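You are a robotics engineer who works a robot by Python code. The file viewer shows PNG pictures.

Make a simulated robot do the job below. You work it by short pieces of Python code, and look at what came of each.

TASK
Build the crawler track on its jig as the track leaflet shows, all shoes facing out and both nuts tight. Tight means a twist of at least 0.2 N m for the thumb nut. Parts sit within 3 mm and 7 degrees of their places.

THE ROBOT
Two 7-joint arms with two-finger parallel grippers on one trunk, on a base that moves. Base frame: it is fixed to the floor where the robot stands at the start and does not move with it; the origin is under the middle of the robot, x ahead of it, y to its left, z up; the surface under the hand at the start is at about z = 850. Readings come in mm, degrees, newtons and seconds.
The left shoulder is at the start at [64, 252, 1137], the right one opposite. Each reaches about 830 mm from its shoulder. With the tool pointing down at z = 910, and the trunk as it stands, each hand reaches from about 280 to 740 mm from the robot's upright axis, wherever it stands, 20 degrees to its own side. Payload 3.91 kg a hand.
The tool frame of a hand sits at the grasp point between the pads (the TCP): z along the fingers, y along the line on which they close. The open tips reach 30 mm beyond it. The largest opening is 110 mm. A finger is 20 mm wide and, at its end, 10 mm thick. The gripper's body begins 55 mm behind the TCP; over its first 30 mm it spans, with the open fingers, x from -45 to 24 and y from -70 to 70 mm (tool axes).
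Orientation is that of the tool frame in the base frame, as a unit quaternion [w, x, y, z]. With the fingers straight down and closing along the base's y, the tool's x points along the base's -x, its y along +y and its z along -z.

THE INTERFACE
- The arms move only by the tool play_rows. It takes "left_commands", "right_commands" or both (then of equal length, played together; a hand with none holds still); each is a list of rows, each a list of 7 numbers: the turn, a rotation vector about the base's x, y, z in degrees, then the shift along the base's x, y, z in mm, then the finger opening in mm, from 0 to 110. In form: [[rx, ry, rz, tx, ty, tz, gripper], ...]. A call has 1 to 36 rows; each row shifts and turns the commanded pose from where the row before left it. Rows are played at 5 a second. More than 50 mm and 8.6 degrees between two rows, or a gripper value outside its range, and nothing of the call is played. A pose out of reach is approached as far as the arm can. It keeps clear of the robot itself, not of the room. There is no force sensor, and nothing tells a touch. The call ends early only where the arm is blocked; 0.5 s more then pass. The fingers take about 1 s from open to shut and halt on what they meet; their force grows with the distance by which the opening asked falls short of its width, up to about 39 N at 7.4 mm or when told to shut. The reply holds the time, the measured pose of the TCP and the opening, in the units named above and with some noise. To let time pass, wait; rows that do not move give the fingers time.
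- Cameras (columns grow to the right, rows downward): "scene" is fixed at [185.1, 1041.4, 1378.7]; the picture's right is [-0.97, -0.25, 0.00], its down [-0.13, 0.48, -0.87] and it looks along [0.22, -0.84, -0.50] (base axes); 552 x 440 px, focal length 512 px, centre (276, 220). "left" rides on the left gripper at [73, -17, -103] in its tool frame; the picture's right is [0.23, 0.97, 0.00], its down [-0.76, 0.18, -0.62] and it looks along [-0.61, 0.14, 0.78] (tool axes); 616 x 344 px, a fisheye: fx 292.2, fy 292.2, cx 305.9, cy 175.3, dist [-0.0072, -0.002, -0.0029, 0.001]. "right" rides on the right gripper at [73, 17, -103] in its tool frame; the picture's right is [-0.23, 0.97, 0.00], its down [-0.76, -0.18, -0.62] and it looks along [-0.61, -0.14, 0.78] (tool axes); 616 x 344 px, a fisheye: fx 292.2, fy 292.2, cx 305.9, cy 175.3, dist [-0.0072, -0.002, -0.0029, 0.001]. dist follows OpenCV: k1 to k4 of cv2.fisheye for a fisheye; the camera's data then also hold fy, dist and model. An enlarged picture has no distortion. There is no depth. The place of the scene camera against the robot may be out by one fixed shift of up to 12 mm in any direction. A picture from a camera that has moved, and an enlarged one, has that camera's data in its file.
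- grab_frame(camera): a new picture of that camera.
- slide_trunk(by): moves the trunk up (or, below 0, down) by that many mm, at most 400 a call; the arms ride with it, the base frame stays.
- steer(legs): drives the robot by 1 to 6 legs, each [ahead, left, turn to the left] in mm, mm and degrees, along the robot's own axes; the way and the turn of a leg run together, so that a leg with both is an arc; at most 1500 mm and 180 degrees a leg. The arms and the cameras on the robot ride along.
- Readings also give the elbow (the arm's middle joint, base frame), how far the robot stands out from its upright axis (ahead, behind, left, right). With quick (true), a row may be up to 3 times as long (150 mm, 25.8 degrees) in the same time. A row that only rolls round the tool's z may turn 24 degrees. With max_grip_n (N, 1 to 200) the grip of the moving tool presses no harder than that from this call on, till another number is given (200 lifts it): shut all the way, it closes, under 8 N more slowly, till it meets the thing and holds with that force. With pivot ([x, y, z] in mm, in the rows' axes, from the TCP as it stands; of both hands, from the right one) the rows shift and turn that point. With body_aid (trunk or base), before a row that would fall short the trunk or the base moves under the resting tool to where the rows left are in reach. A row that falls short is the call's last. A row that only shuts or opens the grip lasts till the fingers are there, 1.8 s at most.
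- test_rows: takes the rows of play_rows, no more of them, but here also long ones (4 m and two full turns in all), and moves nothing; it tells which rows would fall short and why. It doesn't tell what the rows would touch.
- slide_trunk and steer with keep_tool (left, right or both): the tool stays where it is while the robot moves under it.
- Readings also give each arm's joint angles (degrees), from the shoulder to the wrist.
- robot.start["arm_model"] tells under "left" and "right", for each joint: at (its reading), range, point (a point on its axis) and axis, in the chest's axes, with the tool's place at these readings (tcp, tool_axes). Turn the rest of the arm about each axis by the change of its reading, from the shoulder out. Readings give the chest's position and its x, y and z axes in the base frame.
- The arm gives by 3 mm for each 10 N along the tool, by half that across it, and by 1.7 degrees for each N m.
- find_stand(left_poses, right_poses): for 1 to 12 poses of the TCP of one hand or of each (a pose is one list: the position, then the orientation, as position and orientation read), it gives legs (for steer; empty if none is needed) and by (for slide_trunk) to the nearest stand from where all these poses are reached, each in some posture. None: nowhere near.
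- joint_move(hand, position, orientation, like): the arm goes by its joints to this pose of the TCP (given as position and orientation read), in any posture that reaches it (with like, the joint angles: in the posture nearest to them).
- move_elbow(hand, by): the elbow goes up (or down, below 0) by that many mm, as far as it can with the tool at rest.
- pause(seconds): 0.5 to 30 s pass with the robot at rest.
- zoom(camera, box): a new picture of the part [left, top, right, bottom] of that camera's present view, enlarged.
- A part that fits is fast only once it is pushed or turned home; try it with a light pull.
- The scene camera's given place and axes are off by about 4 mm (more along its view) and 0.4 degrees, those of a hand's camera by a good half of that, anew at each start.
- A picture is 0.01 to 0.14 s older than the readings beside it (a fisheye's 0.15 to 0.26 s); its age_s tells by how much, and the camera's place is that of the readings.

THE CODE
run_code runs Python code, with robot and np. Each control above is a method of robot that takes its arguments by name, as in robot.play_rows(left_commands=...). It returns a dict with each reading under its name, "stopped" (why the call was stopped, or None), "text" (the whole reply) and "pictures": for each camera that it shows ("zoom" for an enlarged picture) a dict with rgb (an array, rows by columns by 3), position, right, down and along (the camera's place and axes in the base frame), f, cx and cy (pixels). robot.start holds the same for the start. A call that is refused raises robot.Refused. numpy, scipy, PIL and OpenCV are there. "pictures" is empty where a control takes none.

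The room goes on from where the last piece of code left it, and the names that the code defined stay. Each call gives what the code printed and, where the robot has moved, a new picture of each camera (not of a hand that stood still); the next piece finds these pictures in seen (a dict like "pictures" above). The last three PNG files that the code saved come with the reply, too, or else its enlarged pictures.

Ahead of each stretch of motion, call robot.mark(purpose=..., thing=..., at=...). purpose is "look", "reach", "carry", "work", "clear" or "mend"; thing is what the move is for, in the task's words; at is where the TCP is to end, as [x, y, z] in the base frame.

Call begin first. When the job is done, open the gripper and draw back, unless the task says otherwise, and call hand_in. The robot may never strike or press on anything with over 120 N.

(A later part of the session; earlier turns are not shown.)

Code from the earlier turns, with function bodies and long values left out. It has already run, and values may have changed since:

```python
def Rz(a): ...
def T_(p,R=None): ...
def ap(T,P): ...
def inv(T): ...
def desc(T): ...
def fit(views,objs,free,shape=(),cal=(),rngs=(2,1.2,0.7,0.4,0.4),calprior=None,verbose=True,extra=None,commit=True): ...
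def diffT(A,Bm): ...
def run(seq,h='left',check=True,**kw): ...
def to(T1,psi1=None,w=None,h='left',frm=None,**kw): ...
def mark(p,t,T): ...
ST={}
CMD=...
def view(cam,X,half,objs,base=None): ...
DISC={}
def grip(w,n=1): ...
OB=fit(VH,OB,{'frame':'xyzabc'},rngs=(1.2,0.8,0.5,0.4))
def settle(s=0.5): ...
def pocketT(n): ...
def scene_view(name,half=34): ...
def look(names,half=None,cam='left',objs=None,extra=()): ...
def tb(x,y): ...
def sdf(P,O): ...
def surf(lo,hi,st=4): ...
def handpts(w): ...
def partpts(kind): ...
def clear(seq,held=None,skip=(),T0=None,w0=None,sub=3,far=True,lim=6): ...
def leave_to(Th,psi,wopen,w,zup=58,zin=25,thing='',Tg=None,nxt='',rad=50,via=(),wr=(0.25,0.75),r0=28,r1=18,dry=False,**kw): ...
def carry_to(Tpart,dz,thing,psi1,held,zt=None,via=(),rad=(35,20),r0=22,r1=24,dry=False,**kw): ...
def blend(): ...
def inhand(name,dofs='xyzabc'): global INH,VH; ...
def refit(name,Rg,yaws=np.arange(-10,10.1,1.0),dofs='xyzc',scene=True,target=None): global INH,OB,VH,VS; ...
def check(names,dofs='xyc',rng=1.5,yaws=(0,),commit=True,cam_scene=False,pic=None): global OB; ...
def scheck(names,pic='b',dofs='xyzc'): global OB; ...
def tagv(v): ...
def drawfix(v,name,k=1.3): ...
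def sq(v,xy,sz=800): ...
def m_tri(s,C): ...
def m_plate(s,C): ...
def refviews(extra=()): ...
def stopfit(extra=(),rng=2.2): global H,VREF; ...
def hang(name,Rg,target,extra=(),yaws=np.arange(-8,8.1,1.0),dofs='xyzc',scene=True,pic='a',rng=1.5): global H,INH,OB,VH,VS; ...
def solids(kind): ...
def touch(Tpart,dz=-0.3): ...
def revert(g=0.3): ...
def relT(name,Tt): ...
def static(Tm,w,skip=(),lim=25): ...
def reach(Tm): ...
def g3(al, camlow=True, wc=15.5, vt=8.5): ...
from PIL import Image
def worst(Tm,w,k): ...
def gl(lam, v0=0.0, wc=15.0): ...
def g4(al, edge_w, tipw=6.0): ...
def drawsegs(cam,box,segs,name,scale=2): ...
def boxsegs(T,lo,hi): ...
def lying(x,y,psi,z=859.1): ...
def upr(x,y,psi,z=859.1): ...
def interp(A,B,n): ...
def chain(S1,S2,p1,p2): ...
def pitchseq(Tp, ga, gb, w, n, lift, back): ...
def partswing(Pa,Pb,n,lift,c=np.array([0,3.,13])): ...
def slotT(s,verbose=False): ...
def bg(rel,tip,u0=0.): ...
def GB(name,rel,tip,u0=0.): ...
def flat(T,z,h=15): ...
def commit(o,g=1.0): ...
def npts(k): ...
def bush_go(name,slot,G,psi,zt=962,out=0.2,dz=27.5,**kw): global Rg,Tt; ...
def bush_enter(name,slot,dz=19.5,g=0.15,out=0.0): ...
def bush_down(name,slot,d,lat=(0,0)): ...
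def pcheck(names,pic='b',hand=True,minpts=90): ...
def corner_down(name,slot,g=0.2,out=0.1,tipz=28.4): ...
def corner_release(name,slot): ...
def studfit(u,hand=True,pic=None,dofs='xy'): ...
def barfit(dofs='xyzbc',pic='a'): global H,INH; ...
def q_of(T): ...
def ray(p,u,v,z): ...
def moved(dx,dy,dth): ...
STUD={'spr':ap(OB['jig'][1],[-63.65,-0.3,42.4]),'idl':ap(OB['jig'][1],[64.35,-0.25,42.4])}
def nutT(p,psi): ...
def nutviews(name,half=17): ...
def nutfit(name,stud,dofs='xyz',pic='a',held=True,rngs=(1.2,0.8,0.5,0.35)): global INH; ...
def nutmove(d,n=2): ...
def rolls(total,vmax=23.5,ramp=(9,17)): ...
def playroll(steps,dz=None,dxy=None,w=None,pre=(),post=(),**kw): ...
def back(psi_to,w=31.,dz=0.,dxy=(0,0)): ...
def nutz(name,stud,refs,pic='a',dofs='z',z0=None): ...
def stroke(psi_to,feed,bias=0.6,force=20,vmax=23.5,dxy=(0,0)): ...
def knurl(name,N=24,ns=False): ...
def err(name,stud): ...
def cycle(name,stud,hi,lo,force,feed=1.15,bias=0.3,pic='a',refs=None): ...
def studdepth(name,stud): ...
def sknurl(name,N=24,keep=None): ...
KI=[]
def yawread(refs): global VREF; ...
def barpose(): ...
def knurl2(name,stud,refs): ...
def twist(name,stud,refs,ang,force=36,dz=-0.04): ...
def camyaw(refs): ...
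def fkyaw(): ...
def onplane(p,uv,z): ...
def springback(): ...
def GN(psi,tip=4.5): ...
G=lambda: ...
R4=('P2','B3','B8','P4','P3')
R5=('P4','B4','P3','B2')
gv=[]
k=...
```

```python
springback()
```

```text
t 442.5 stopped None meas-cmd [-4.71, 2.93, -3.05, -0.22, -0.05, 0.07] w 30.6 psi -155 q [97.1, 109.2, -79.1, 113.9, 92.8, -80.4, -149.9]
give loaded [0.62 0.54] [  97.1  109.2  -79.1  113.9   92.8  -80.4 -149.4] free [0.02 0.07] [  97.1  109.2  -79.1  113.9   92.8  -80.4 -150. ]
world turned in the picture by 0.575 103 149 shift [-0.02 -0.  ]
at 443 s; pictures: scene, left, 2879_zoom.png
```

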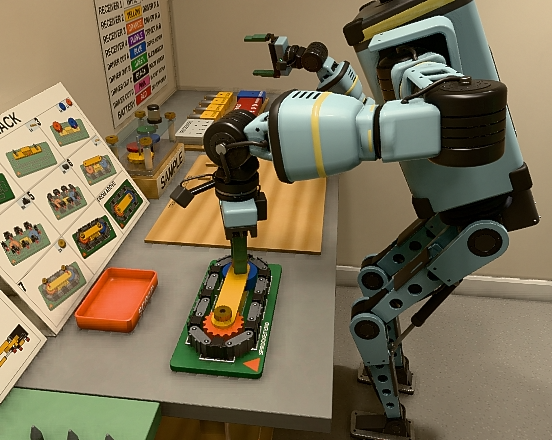

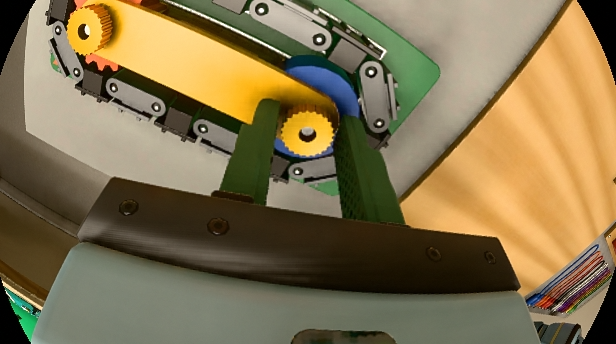

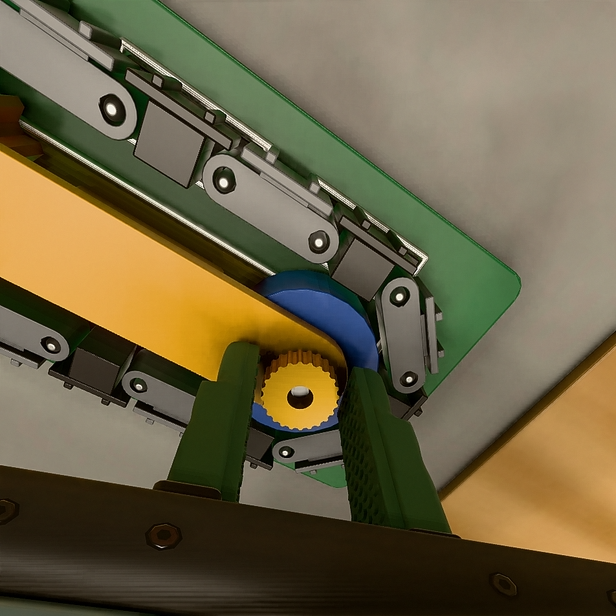

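```python
OB['N2']=('nut',T_(STUD['idl']+[0.15,-0.3,-7.7],np.eye(3)))
T0=CMD['left'];Tf=T_([452,455,1062],T0[:3,:3]);mark('clear','thumb nut',Tf)
seq=to(Tf,None,None,via=[T0[:3,3]+[0,0,60]],rad=35)
seq=[(T,31. if T[2,3]-T0[2,3]<25 else min(110,31+(T[2,3]-T0[2,3]-25)*0.9)) for T,w in seq]
c=clear(seq,far=False,w0=31);run(seq);settle(1.0)
stopfit(('P1','P4','P6','P7','B6','B4'),rng=3)
r=robot.zoom(camera='scene',box=[160,240,300,385]);a=Image.fromarray(r['pictures']['zoom']['rgb'])
r=robot.zoom(camera='left',box=[150,0,450,200]);b=Image.fromarray(r['pictures']['zoom']['rgb'])
a.resize((a.width*2,a.height*2)).save('a.png');b.resize((b.width*2,b.height*2)).save('b.png')
```

```text
clearance (mm,row of 7): {'hand-N2': (2.8, 1)}
t=444.8 n=7 meas-cmd [-4.9, 0.8, -3.9, -0.2, -0.16, 0.18] w 110.0 psi -155 q [101, 99, -57, 92, 94, -107, -160]
@445.8 offset [-0.3, 1.2, 3.41, 0.02, 0.08, -0.12] disc [-5.2, 1.7, -0.89, -0.17, -0.08, 0.06] {'jig': ['l 4/38 0.53', 'l 2/24 0.53', 'l 3/44 0.56', 'l 2/8 0.57'], 'tri': ['l 26/28 0.05', 'l 27/28 0.04', 'l 28/28 0.01'], 'P1': ['l 91/149 0.19'], 'P4': ['l 76/130 0.19'], 'P6': ['l 110/140 0.18'], 'P7': ['l 75/107 0.13'], 'B6': ['l 130/162 0.12'], 'B4': ['l 82/160 0.23']}
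at 446 s; pictures: scene, left, a.png, b.png
```

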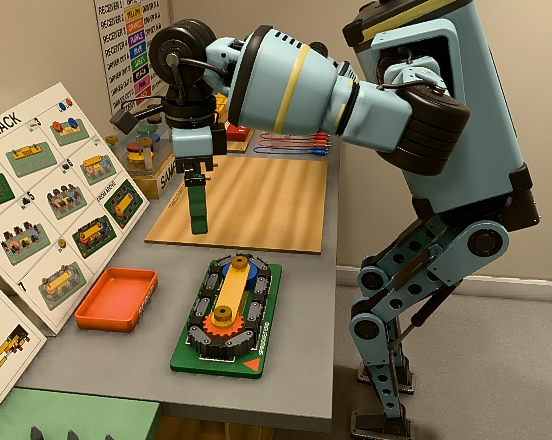

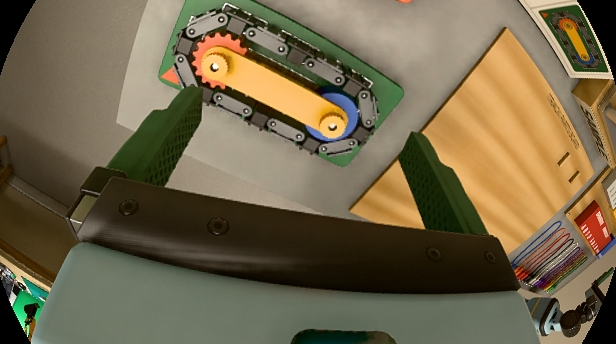

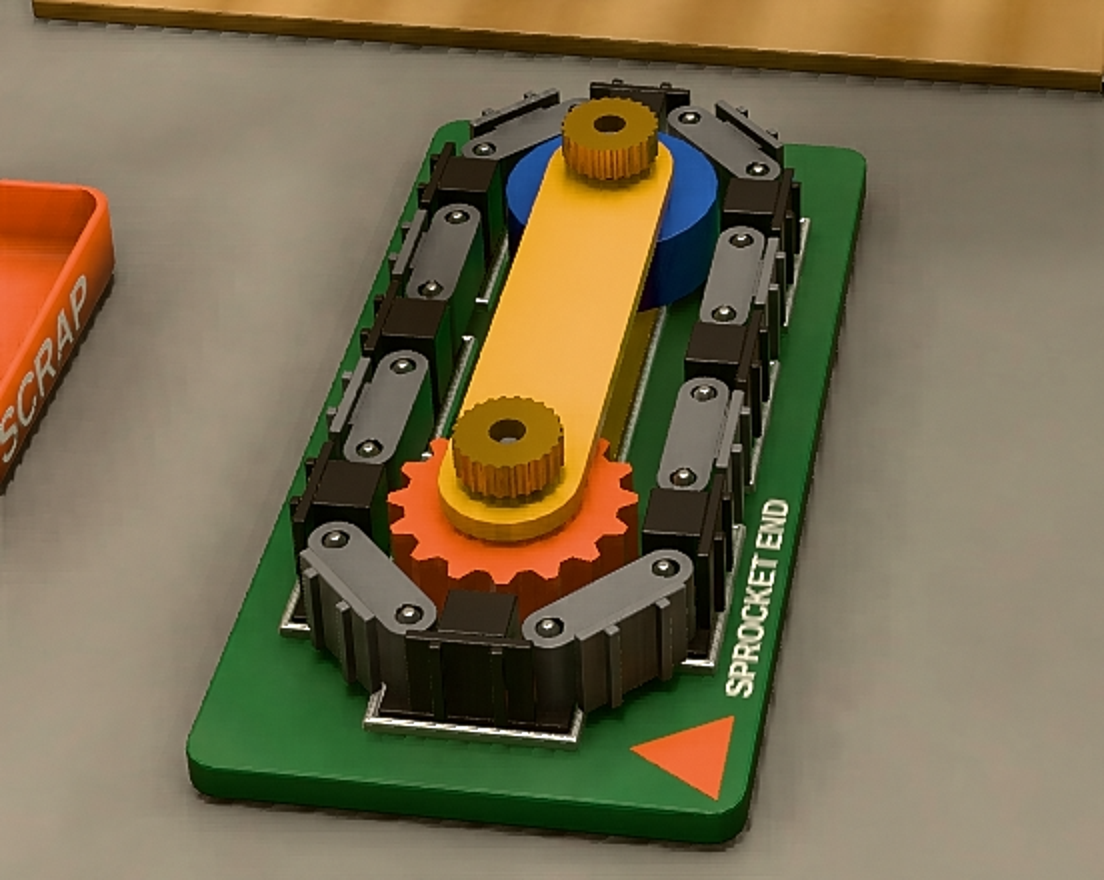

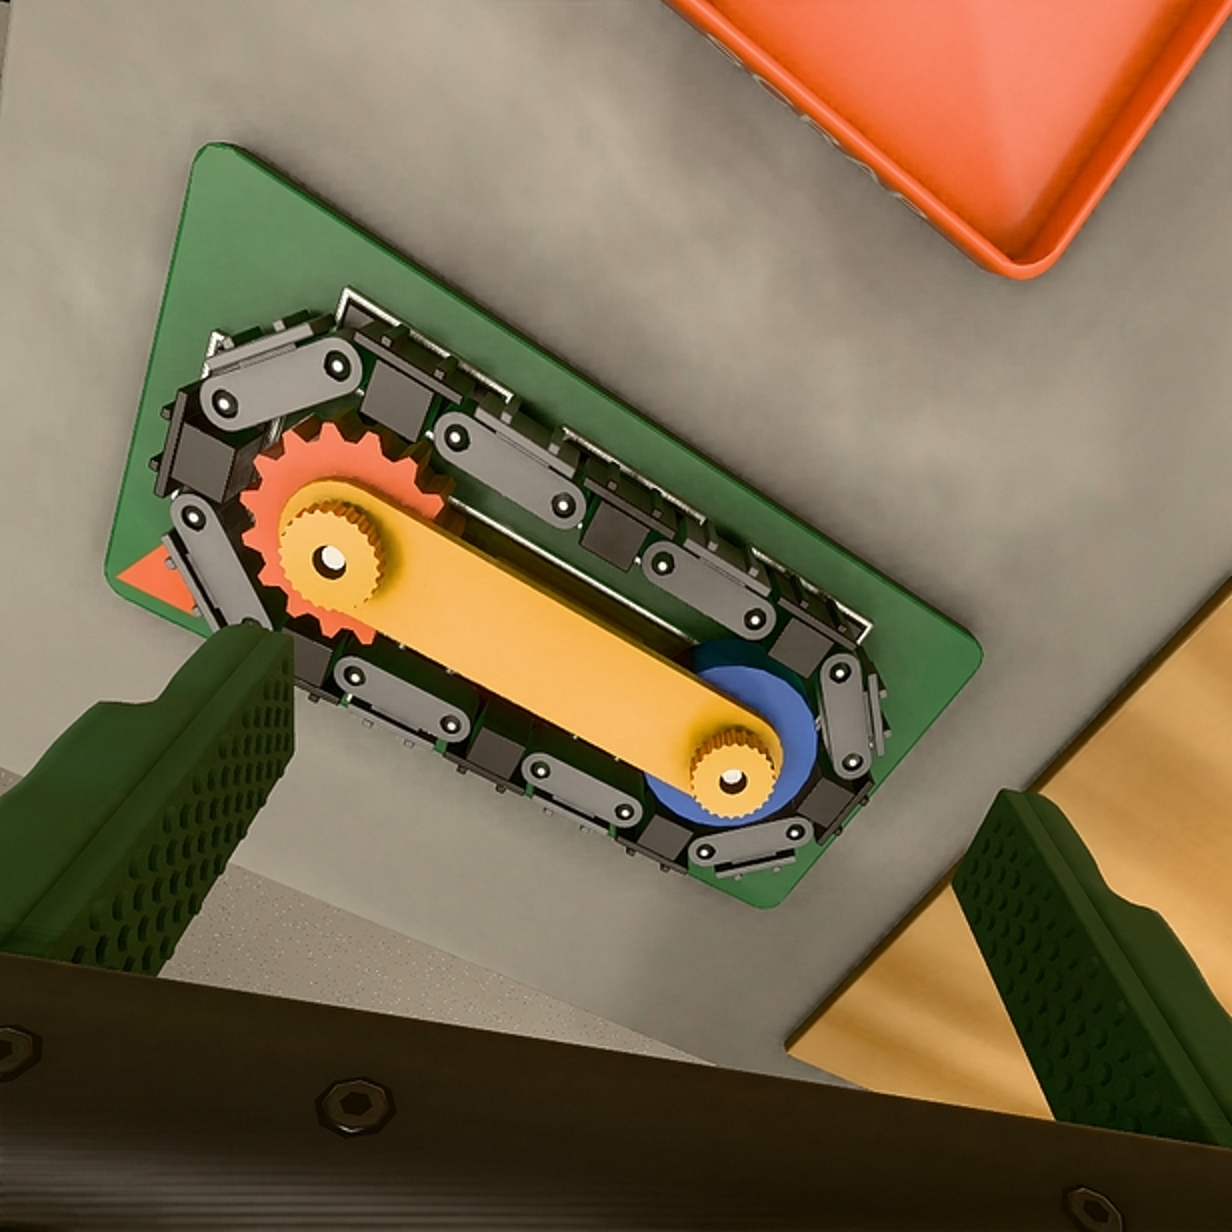

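```python
Jm=OB['jig'][1];key=VREF[0]['stop'];ap_=38.63
NOM={'P2':pocketT('E+'),'P1':pocketT('F-'),'P5':pocketT('E-'),'P6':pocketT('F0'),'P8':pocketT('N-'),'P4':pocketT('F+'),'P7':pocketT('N0'),'P3':pocketT('N+')}
c45=ap_*np.sqrt(0.5)
for k,(u,v,y) in {'B4':(32,ap_,0),'B6':(-32,ap_,0),'B1':(-32,-ap_,180),'B2':(32,-ap_,180),'B7':(-64-c45,c45,45),'B5':(-64-c45,-c45,135),'B8':(64+c45,-c45,-135),'B3':(64+c45,c45,-45)}.items(): NOM[k]=Jm@T_([u,v,4.5],Rz(y))
NOM['bar']=Jm@T_([0,0,28.3],Rz(180));NOM['N1']=Jm@T_([-64,0,34.9],np.eye(3));NOM['N2']=Jm@T_([64,0,34.9],np.eye(3))
for k,T in NOM.items():
    vv=look([k])
    for v in vv: v['stop']=key
    vs=[scene_view(k)] if k!='bar' else [view('scene',ap(OB['bar'][1],[u,0,3]),28,['bar']) for u in (58,0,-58)]
    o=fit(vv+vs,OB,{k:'xyz' if k[0]=='N' else 'xyzc'},rngs=(1.2,0.8,0.5,0.35),verbose=False);d=diffT(o[k][1],T)
    print(k,'off',d[:3].round(1),'|%.1f|'%np.linalg.norm(d[:3]),'' if k[0]=='N' else 'turn %.1f'%d[5],npts(k))
for k in ('spr','idl'):
    vv=look([k])
    for v in vv: v['stop']=key
    o=fit(vv+[view('scene',ap(OB[k][1],[0,0,12]),42,[k])],OB,{k:'xyzc' if k=='spr' else 'xyz'},rngs=(1.2,0.8,0.5,0.35),verbose=False);print(k,desc(inv(Jm)@o[k][1]),npts(k))
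a=Image.fromarray(robot.start['pictures']['scene']['rgb']);b=Image.fromarray(robot.grab_frame(camera='scene')['pictures']['scene']['rgb'])
W=Image.new('RGB',(1600,960));W.paste(a.crop((0,40,360,440)).resize((800,889)),(0,0));W.paste(b.crop((0,40,360,440)).resize((800,889)),(800,0));W.save('a.png')
r=robot.zoom(camera='left',box=[470,130,616,310]);Image.fromarray(r['pictures']['zoom']['rgb']).save('b.png')
```

```text
P2 off [ 0.4 -1.  -1. ] |1.5| turn -0.2 107
P1 off [ 0.2 -0.1 -0.6] |0.6| turn 0.3 185
P5 off [-0.3 -0.1 -0.2] |0.4| turn 0.0 215
P6 off [-0.1 -0.6 -0.6] |0.9| turn 0.2 213
P8 off [-0.   0.1 -0.3] |0.3| turn 0.7 152
P4 off [ 0.3 -0.9 -0.9] |1.3| turn -1.0 208
P7 off [ 0.1 -0.1 -0.4] |0.4| turn -0.2 165
P3 off [ 0.2 -0.1 -0.3] |0.4| turn 0.2 124
B4 off [ 0.4 -0.8 -0.5] |1.0| turn 0.1 256
B6 off [ 0.1 -0.6 -0.3] |0.7| turn -0.9 247
B1 off [ 0.1  0.5 -0.1] |0.5| turn -0.1 245
B2 off [-0.   0.2 -0.1] |0.2| turn 0.2 240
B7 off [-0.   0.2  0.1] |0.2| turn 0.8 287
B5 off [-0.8  0.  -0. ] |0.8| turn -0.3 234
B8 off [ 0.4 -1.2 -0.4] |1.3| turn -0.1 196
B3 off [ 0.1 -1.2 -0.4] |1.3| turn 0.1 210
bar off [ 0.1 -1.2 -0.6] |1.3| turn -0.3 349
N1 off [ 0.4 -0.4 -0.1] |0.6|  160
N2 off [-0.2 -1.2 -0.5] |1.3|  180
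spr p=[-63.2    0.01   4.93] yaw=74.41 up=[-0.001, -0.001, 1.0] tilt=0.07 122
idl p=[65.43 -0.35  4.24] yaw=82.36 up=[0.0, 0.0, 1.0] tilt=0.00 87
at 446 s; pictures: a.png, b.png
```

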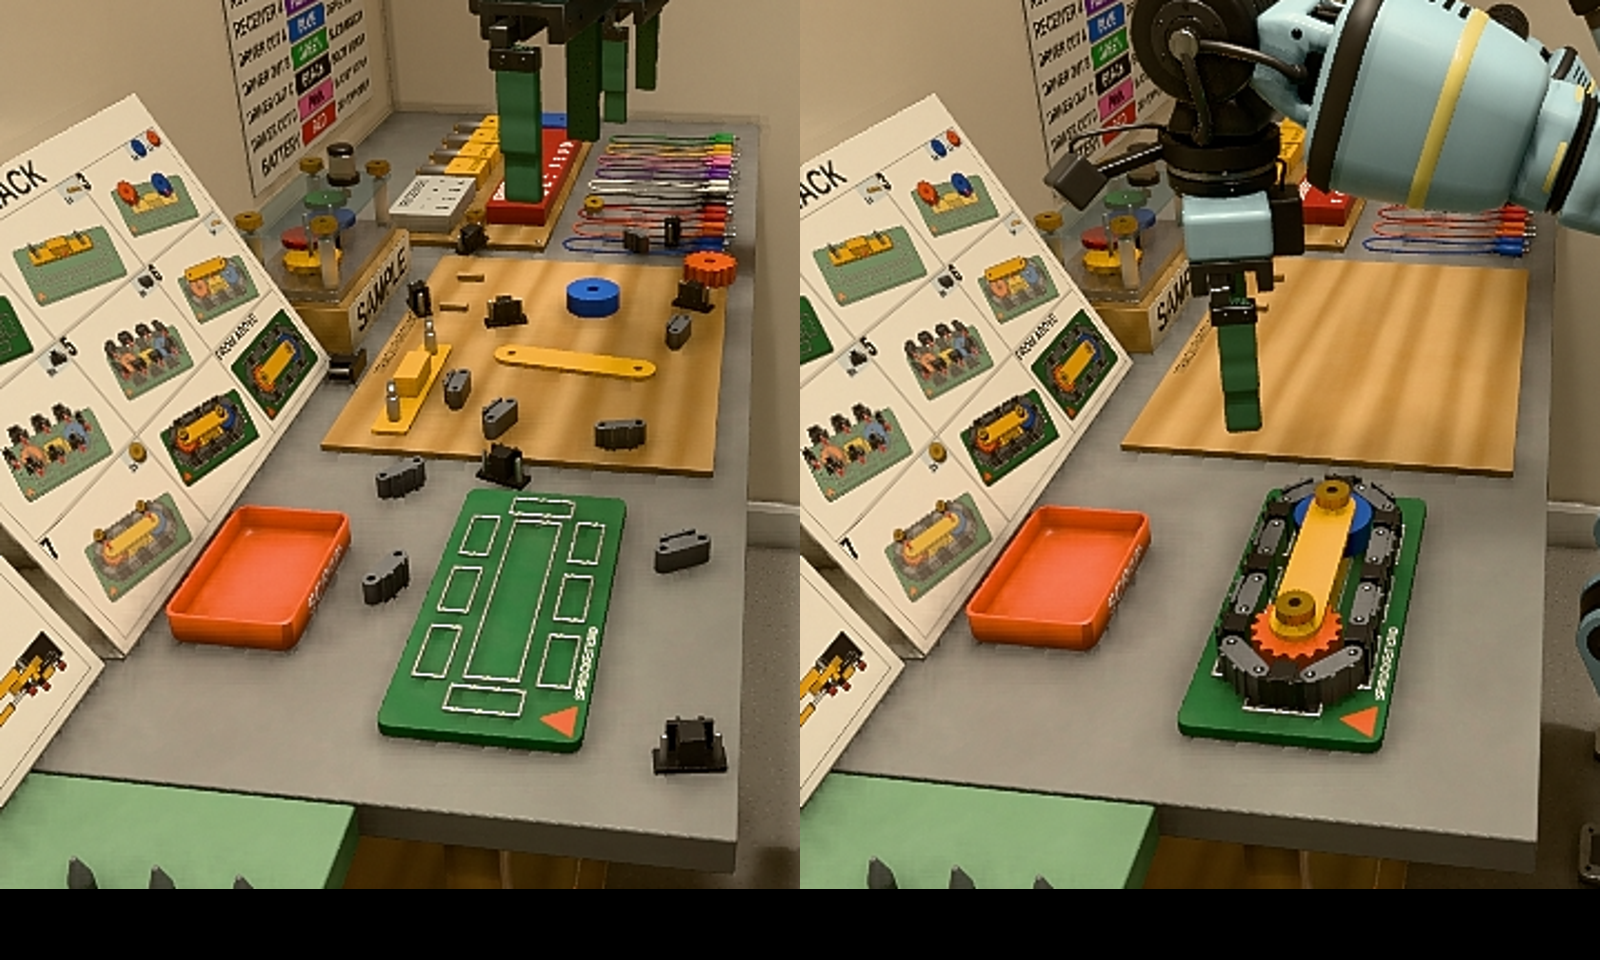

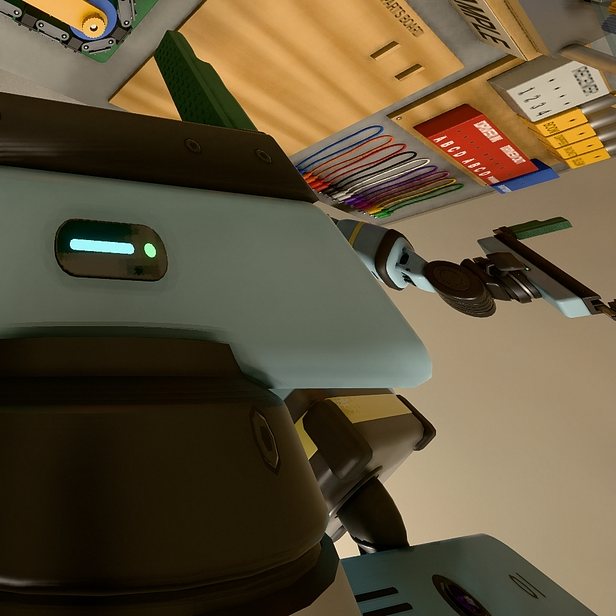

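Request:
hand_in()

```text
Handed in.
```

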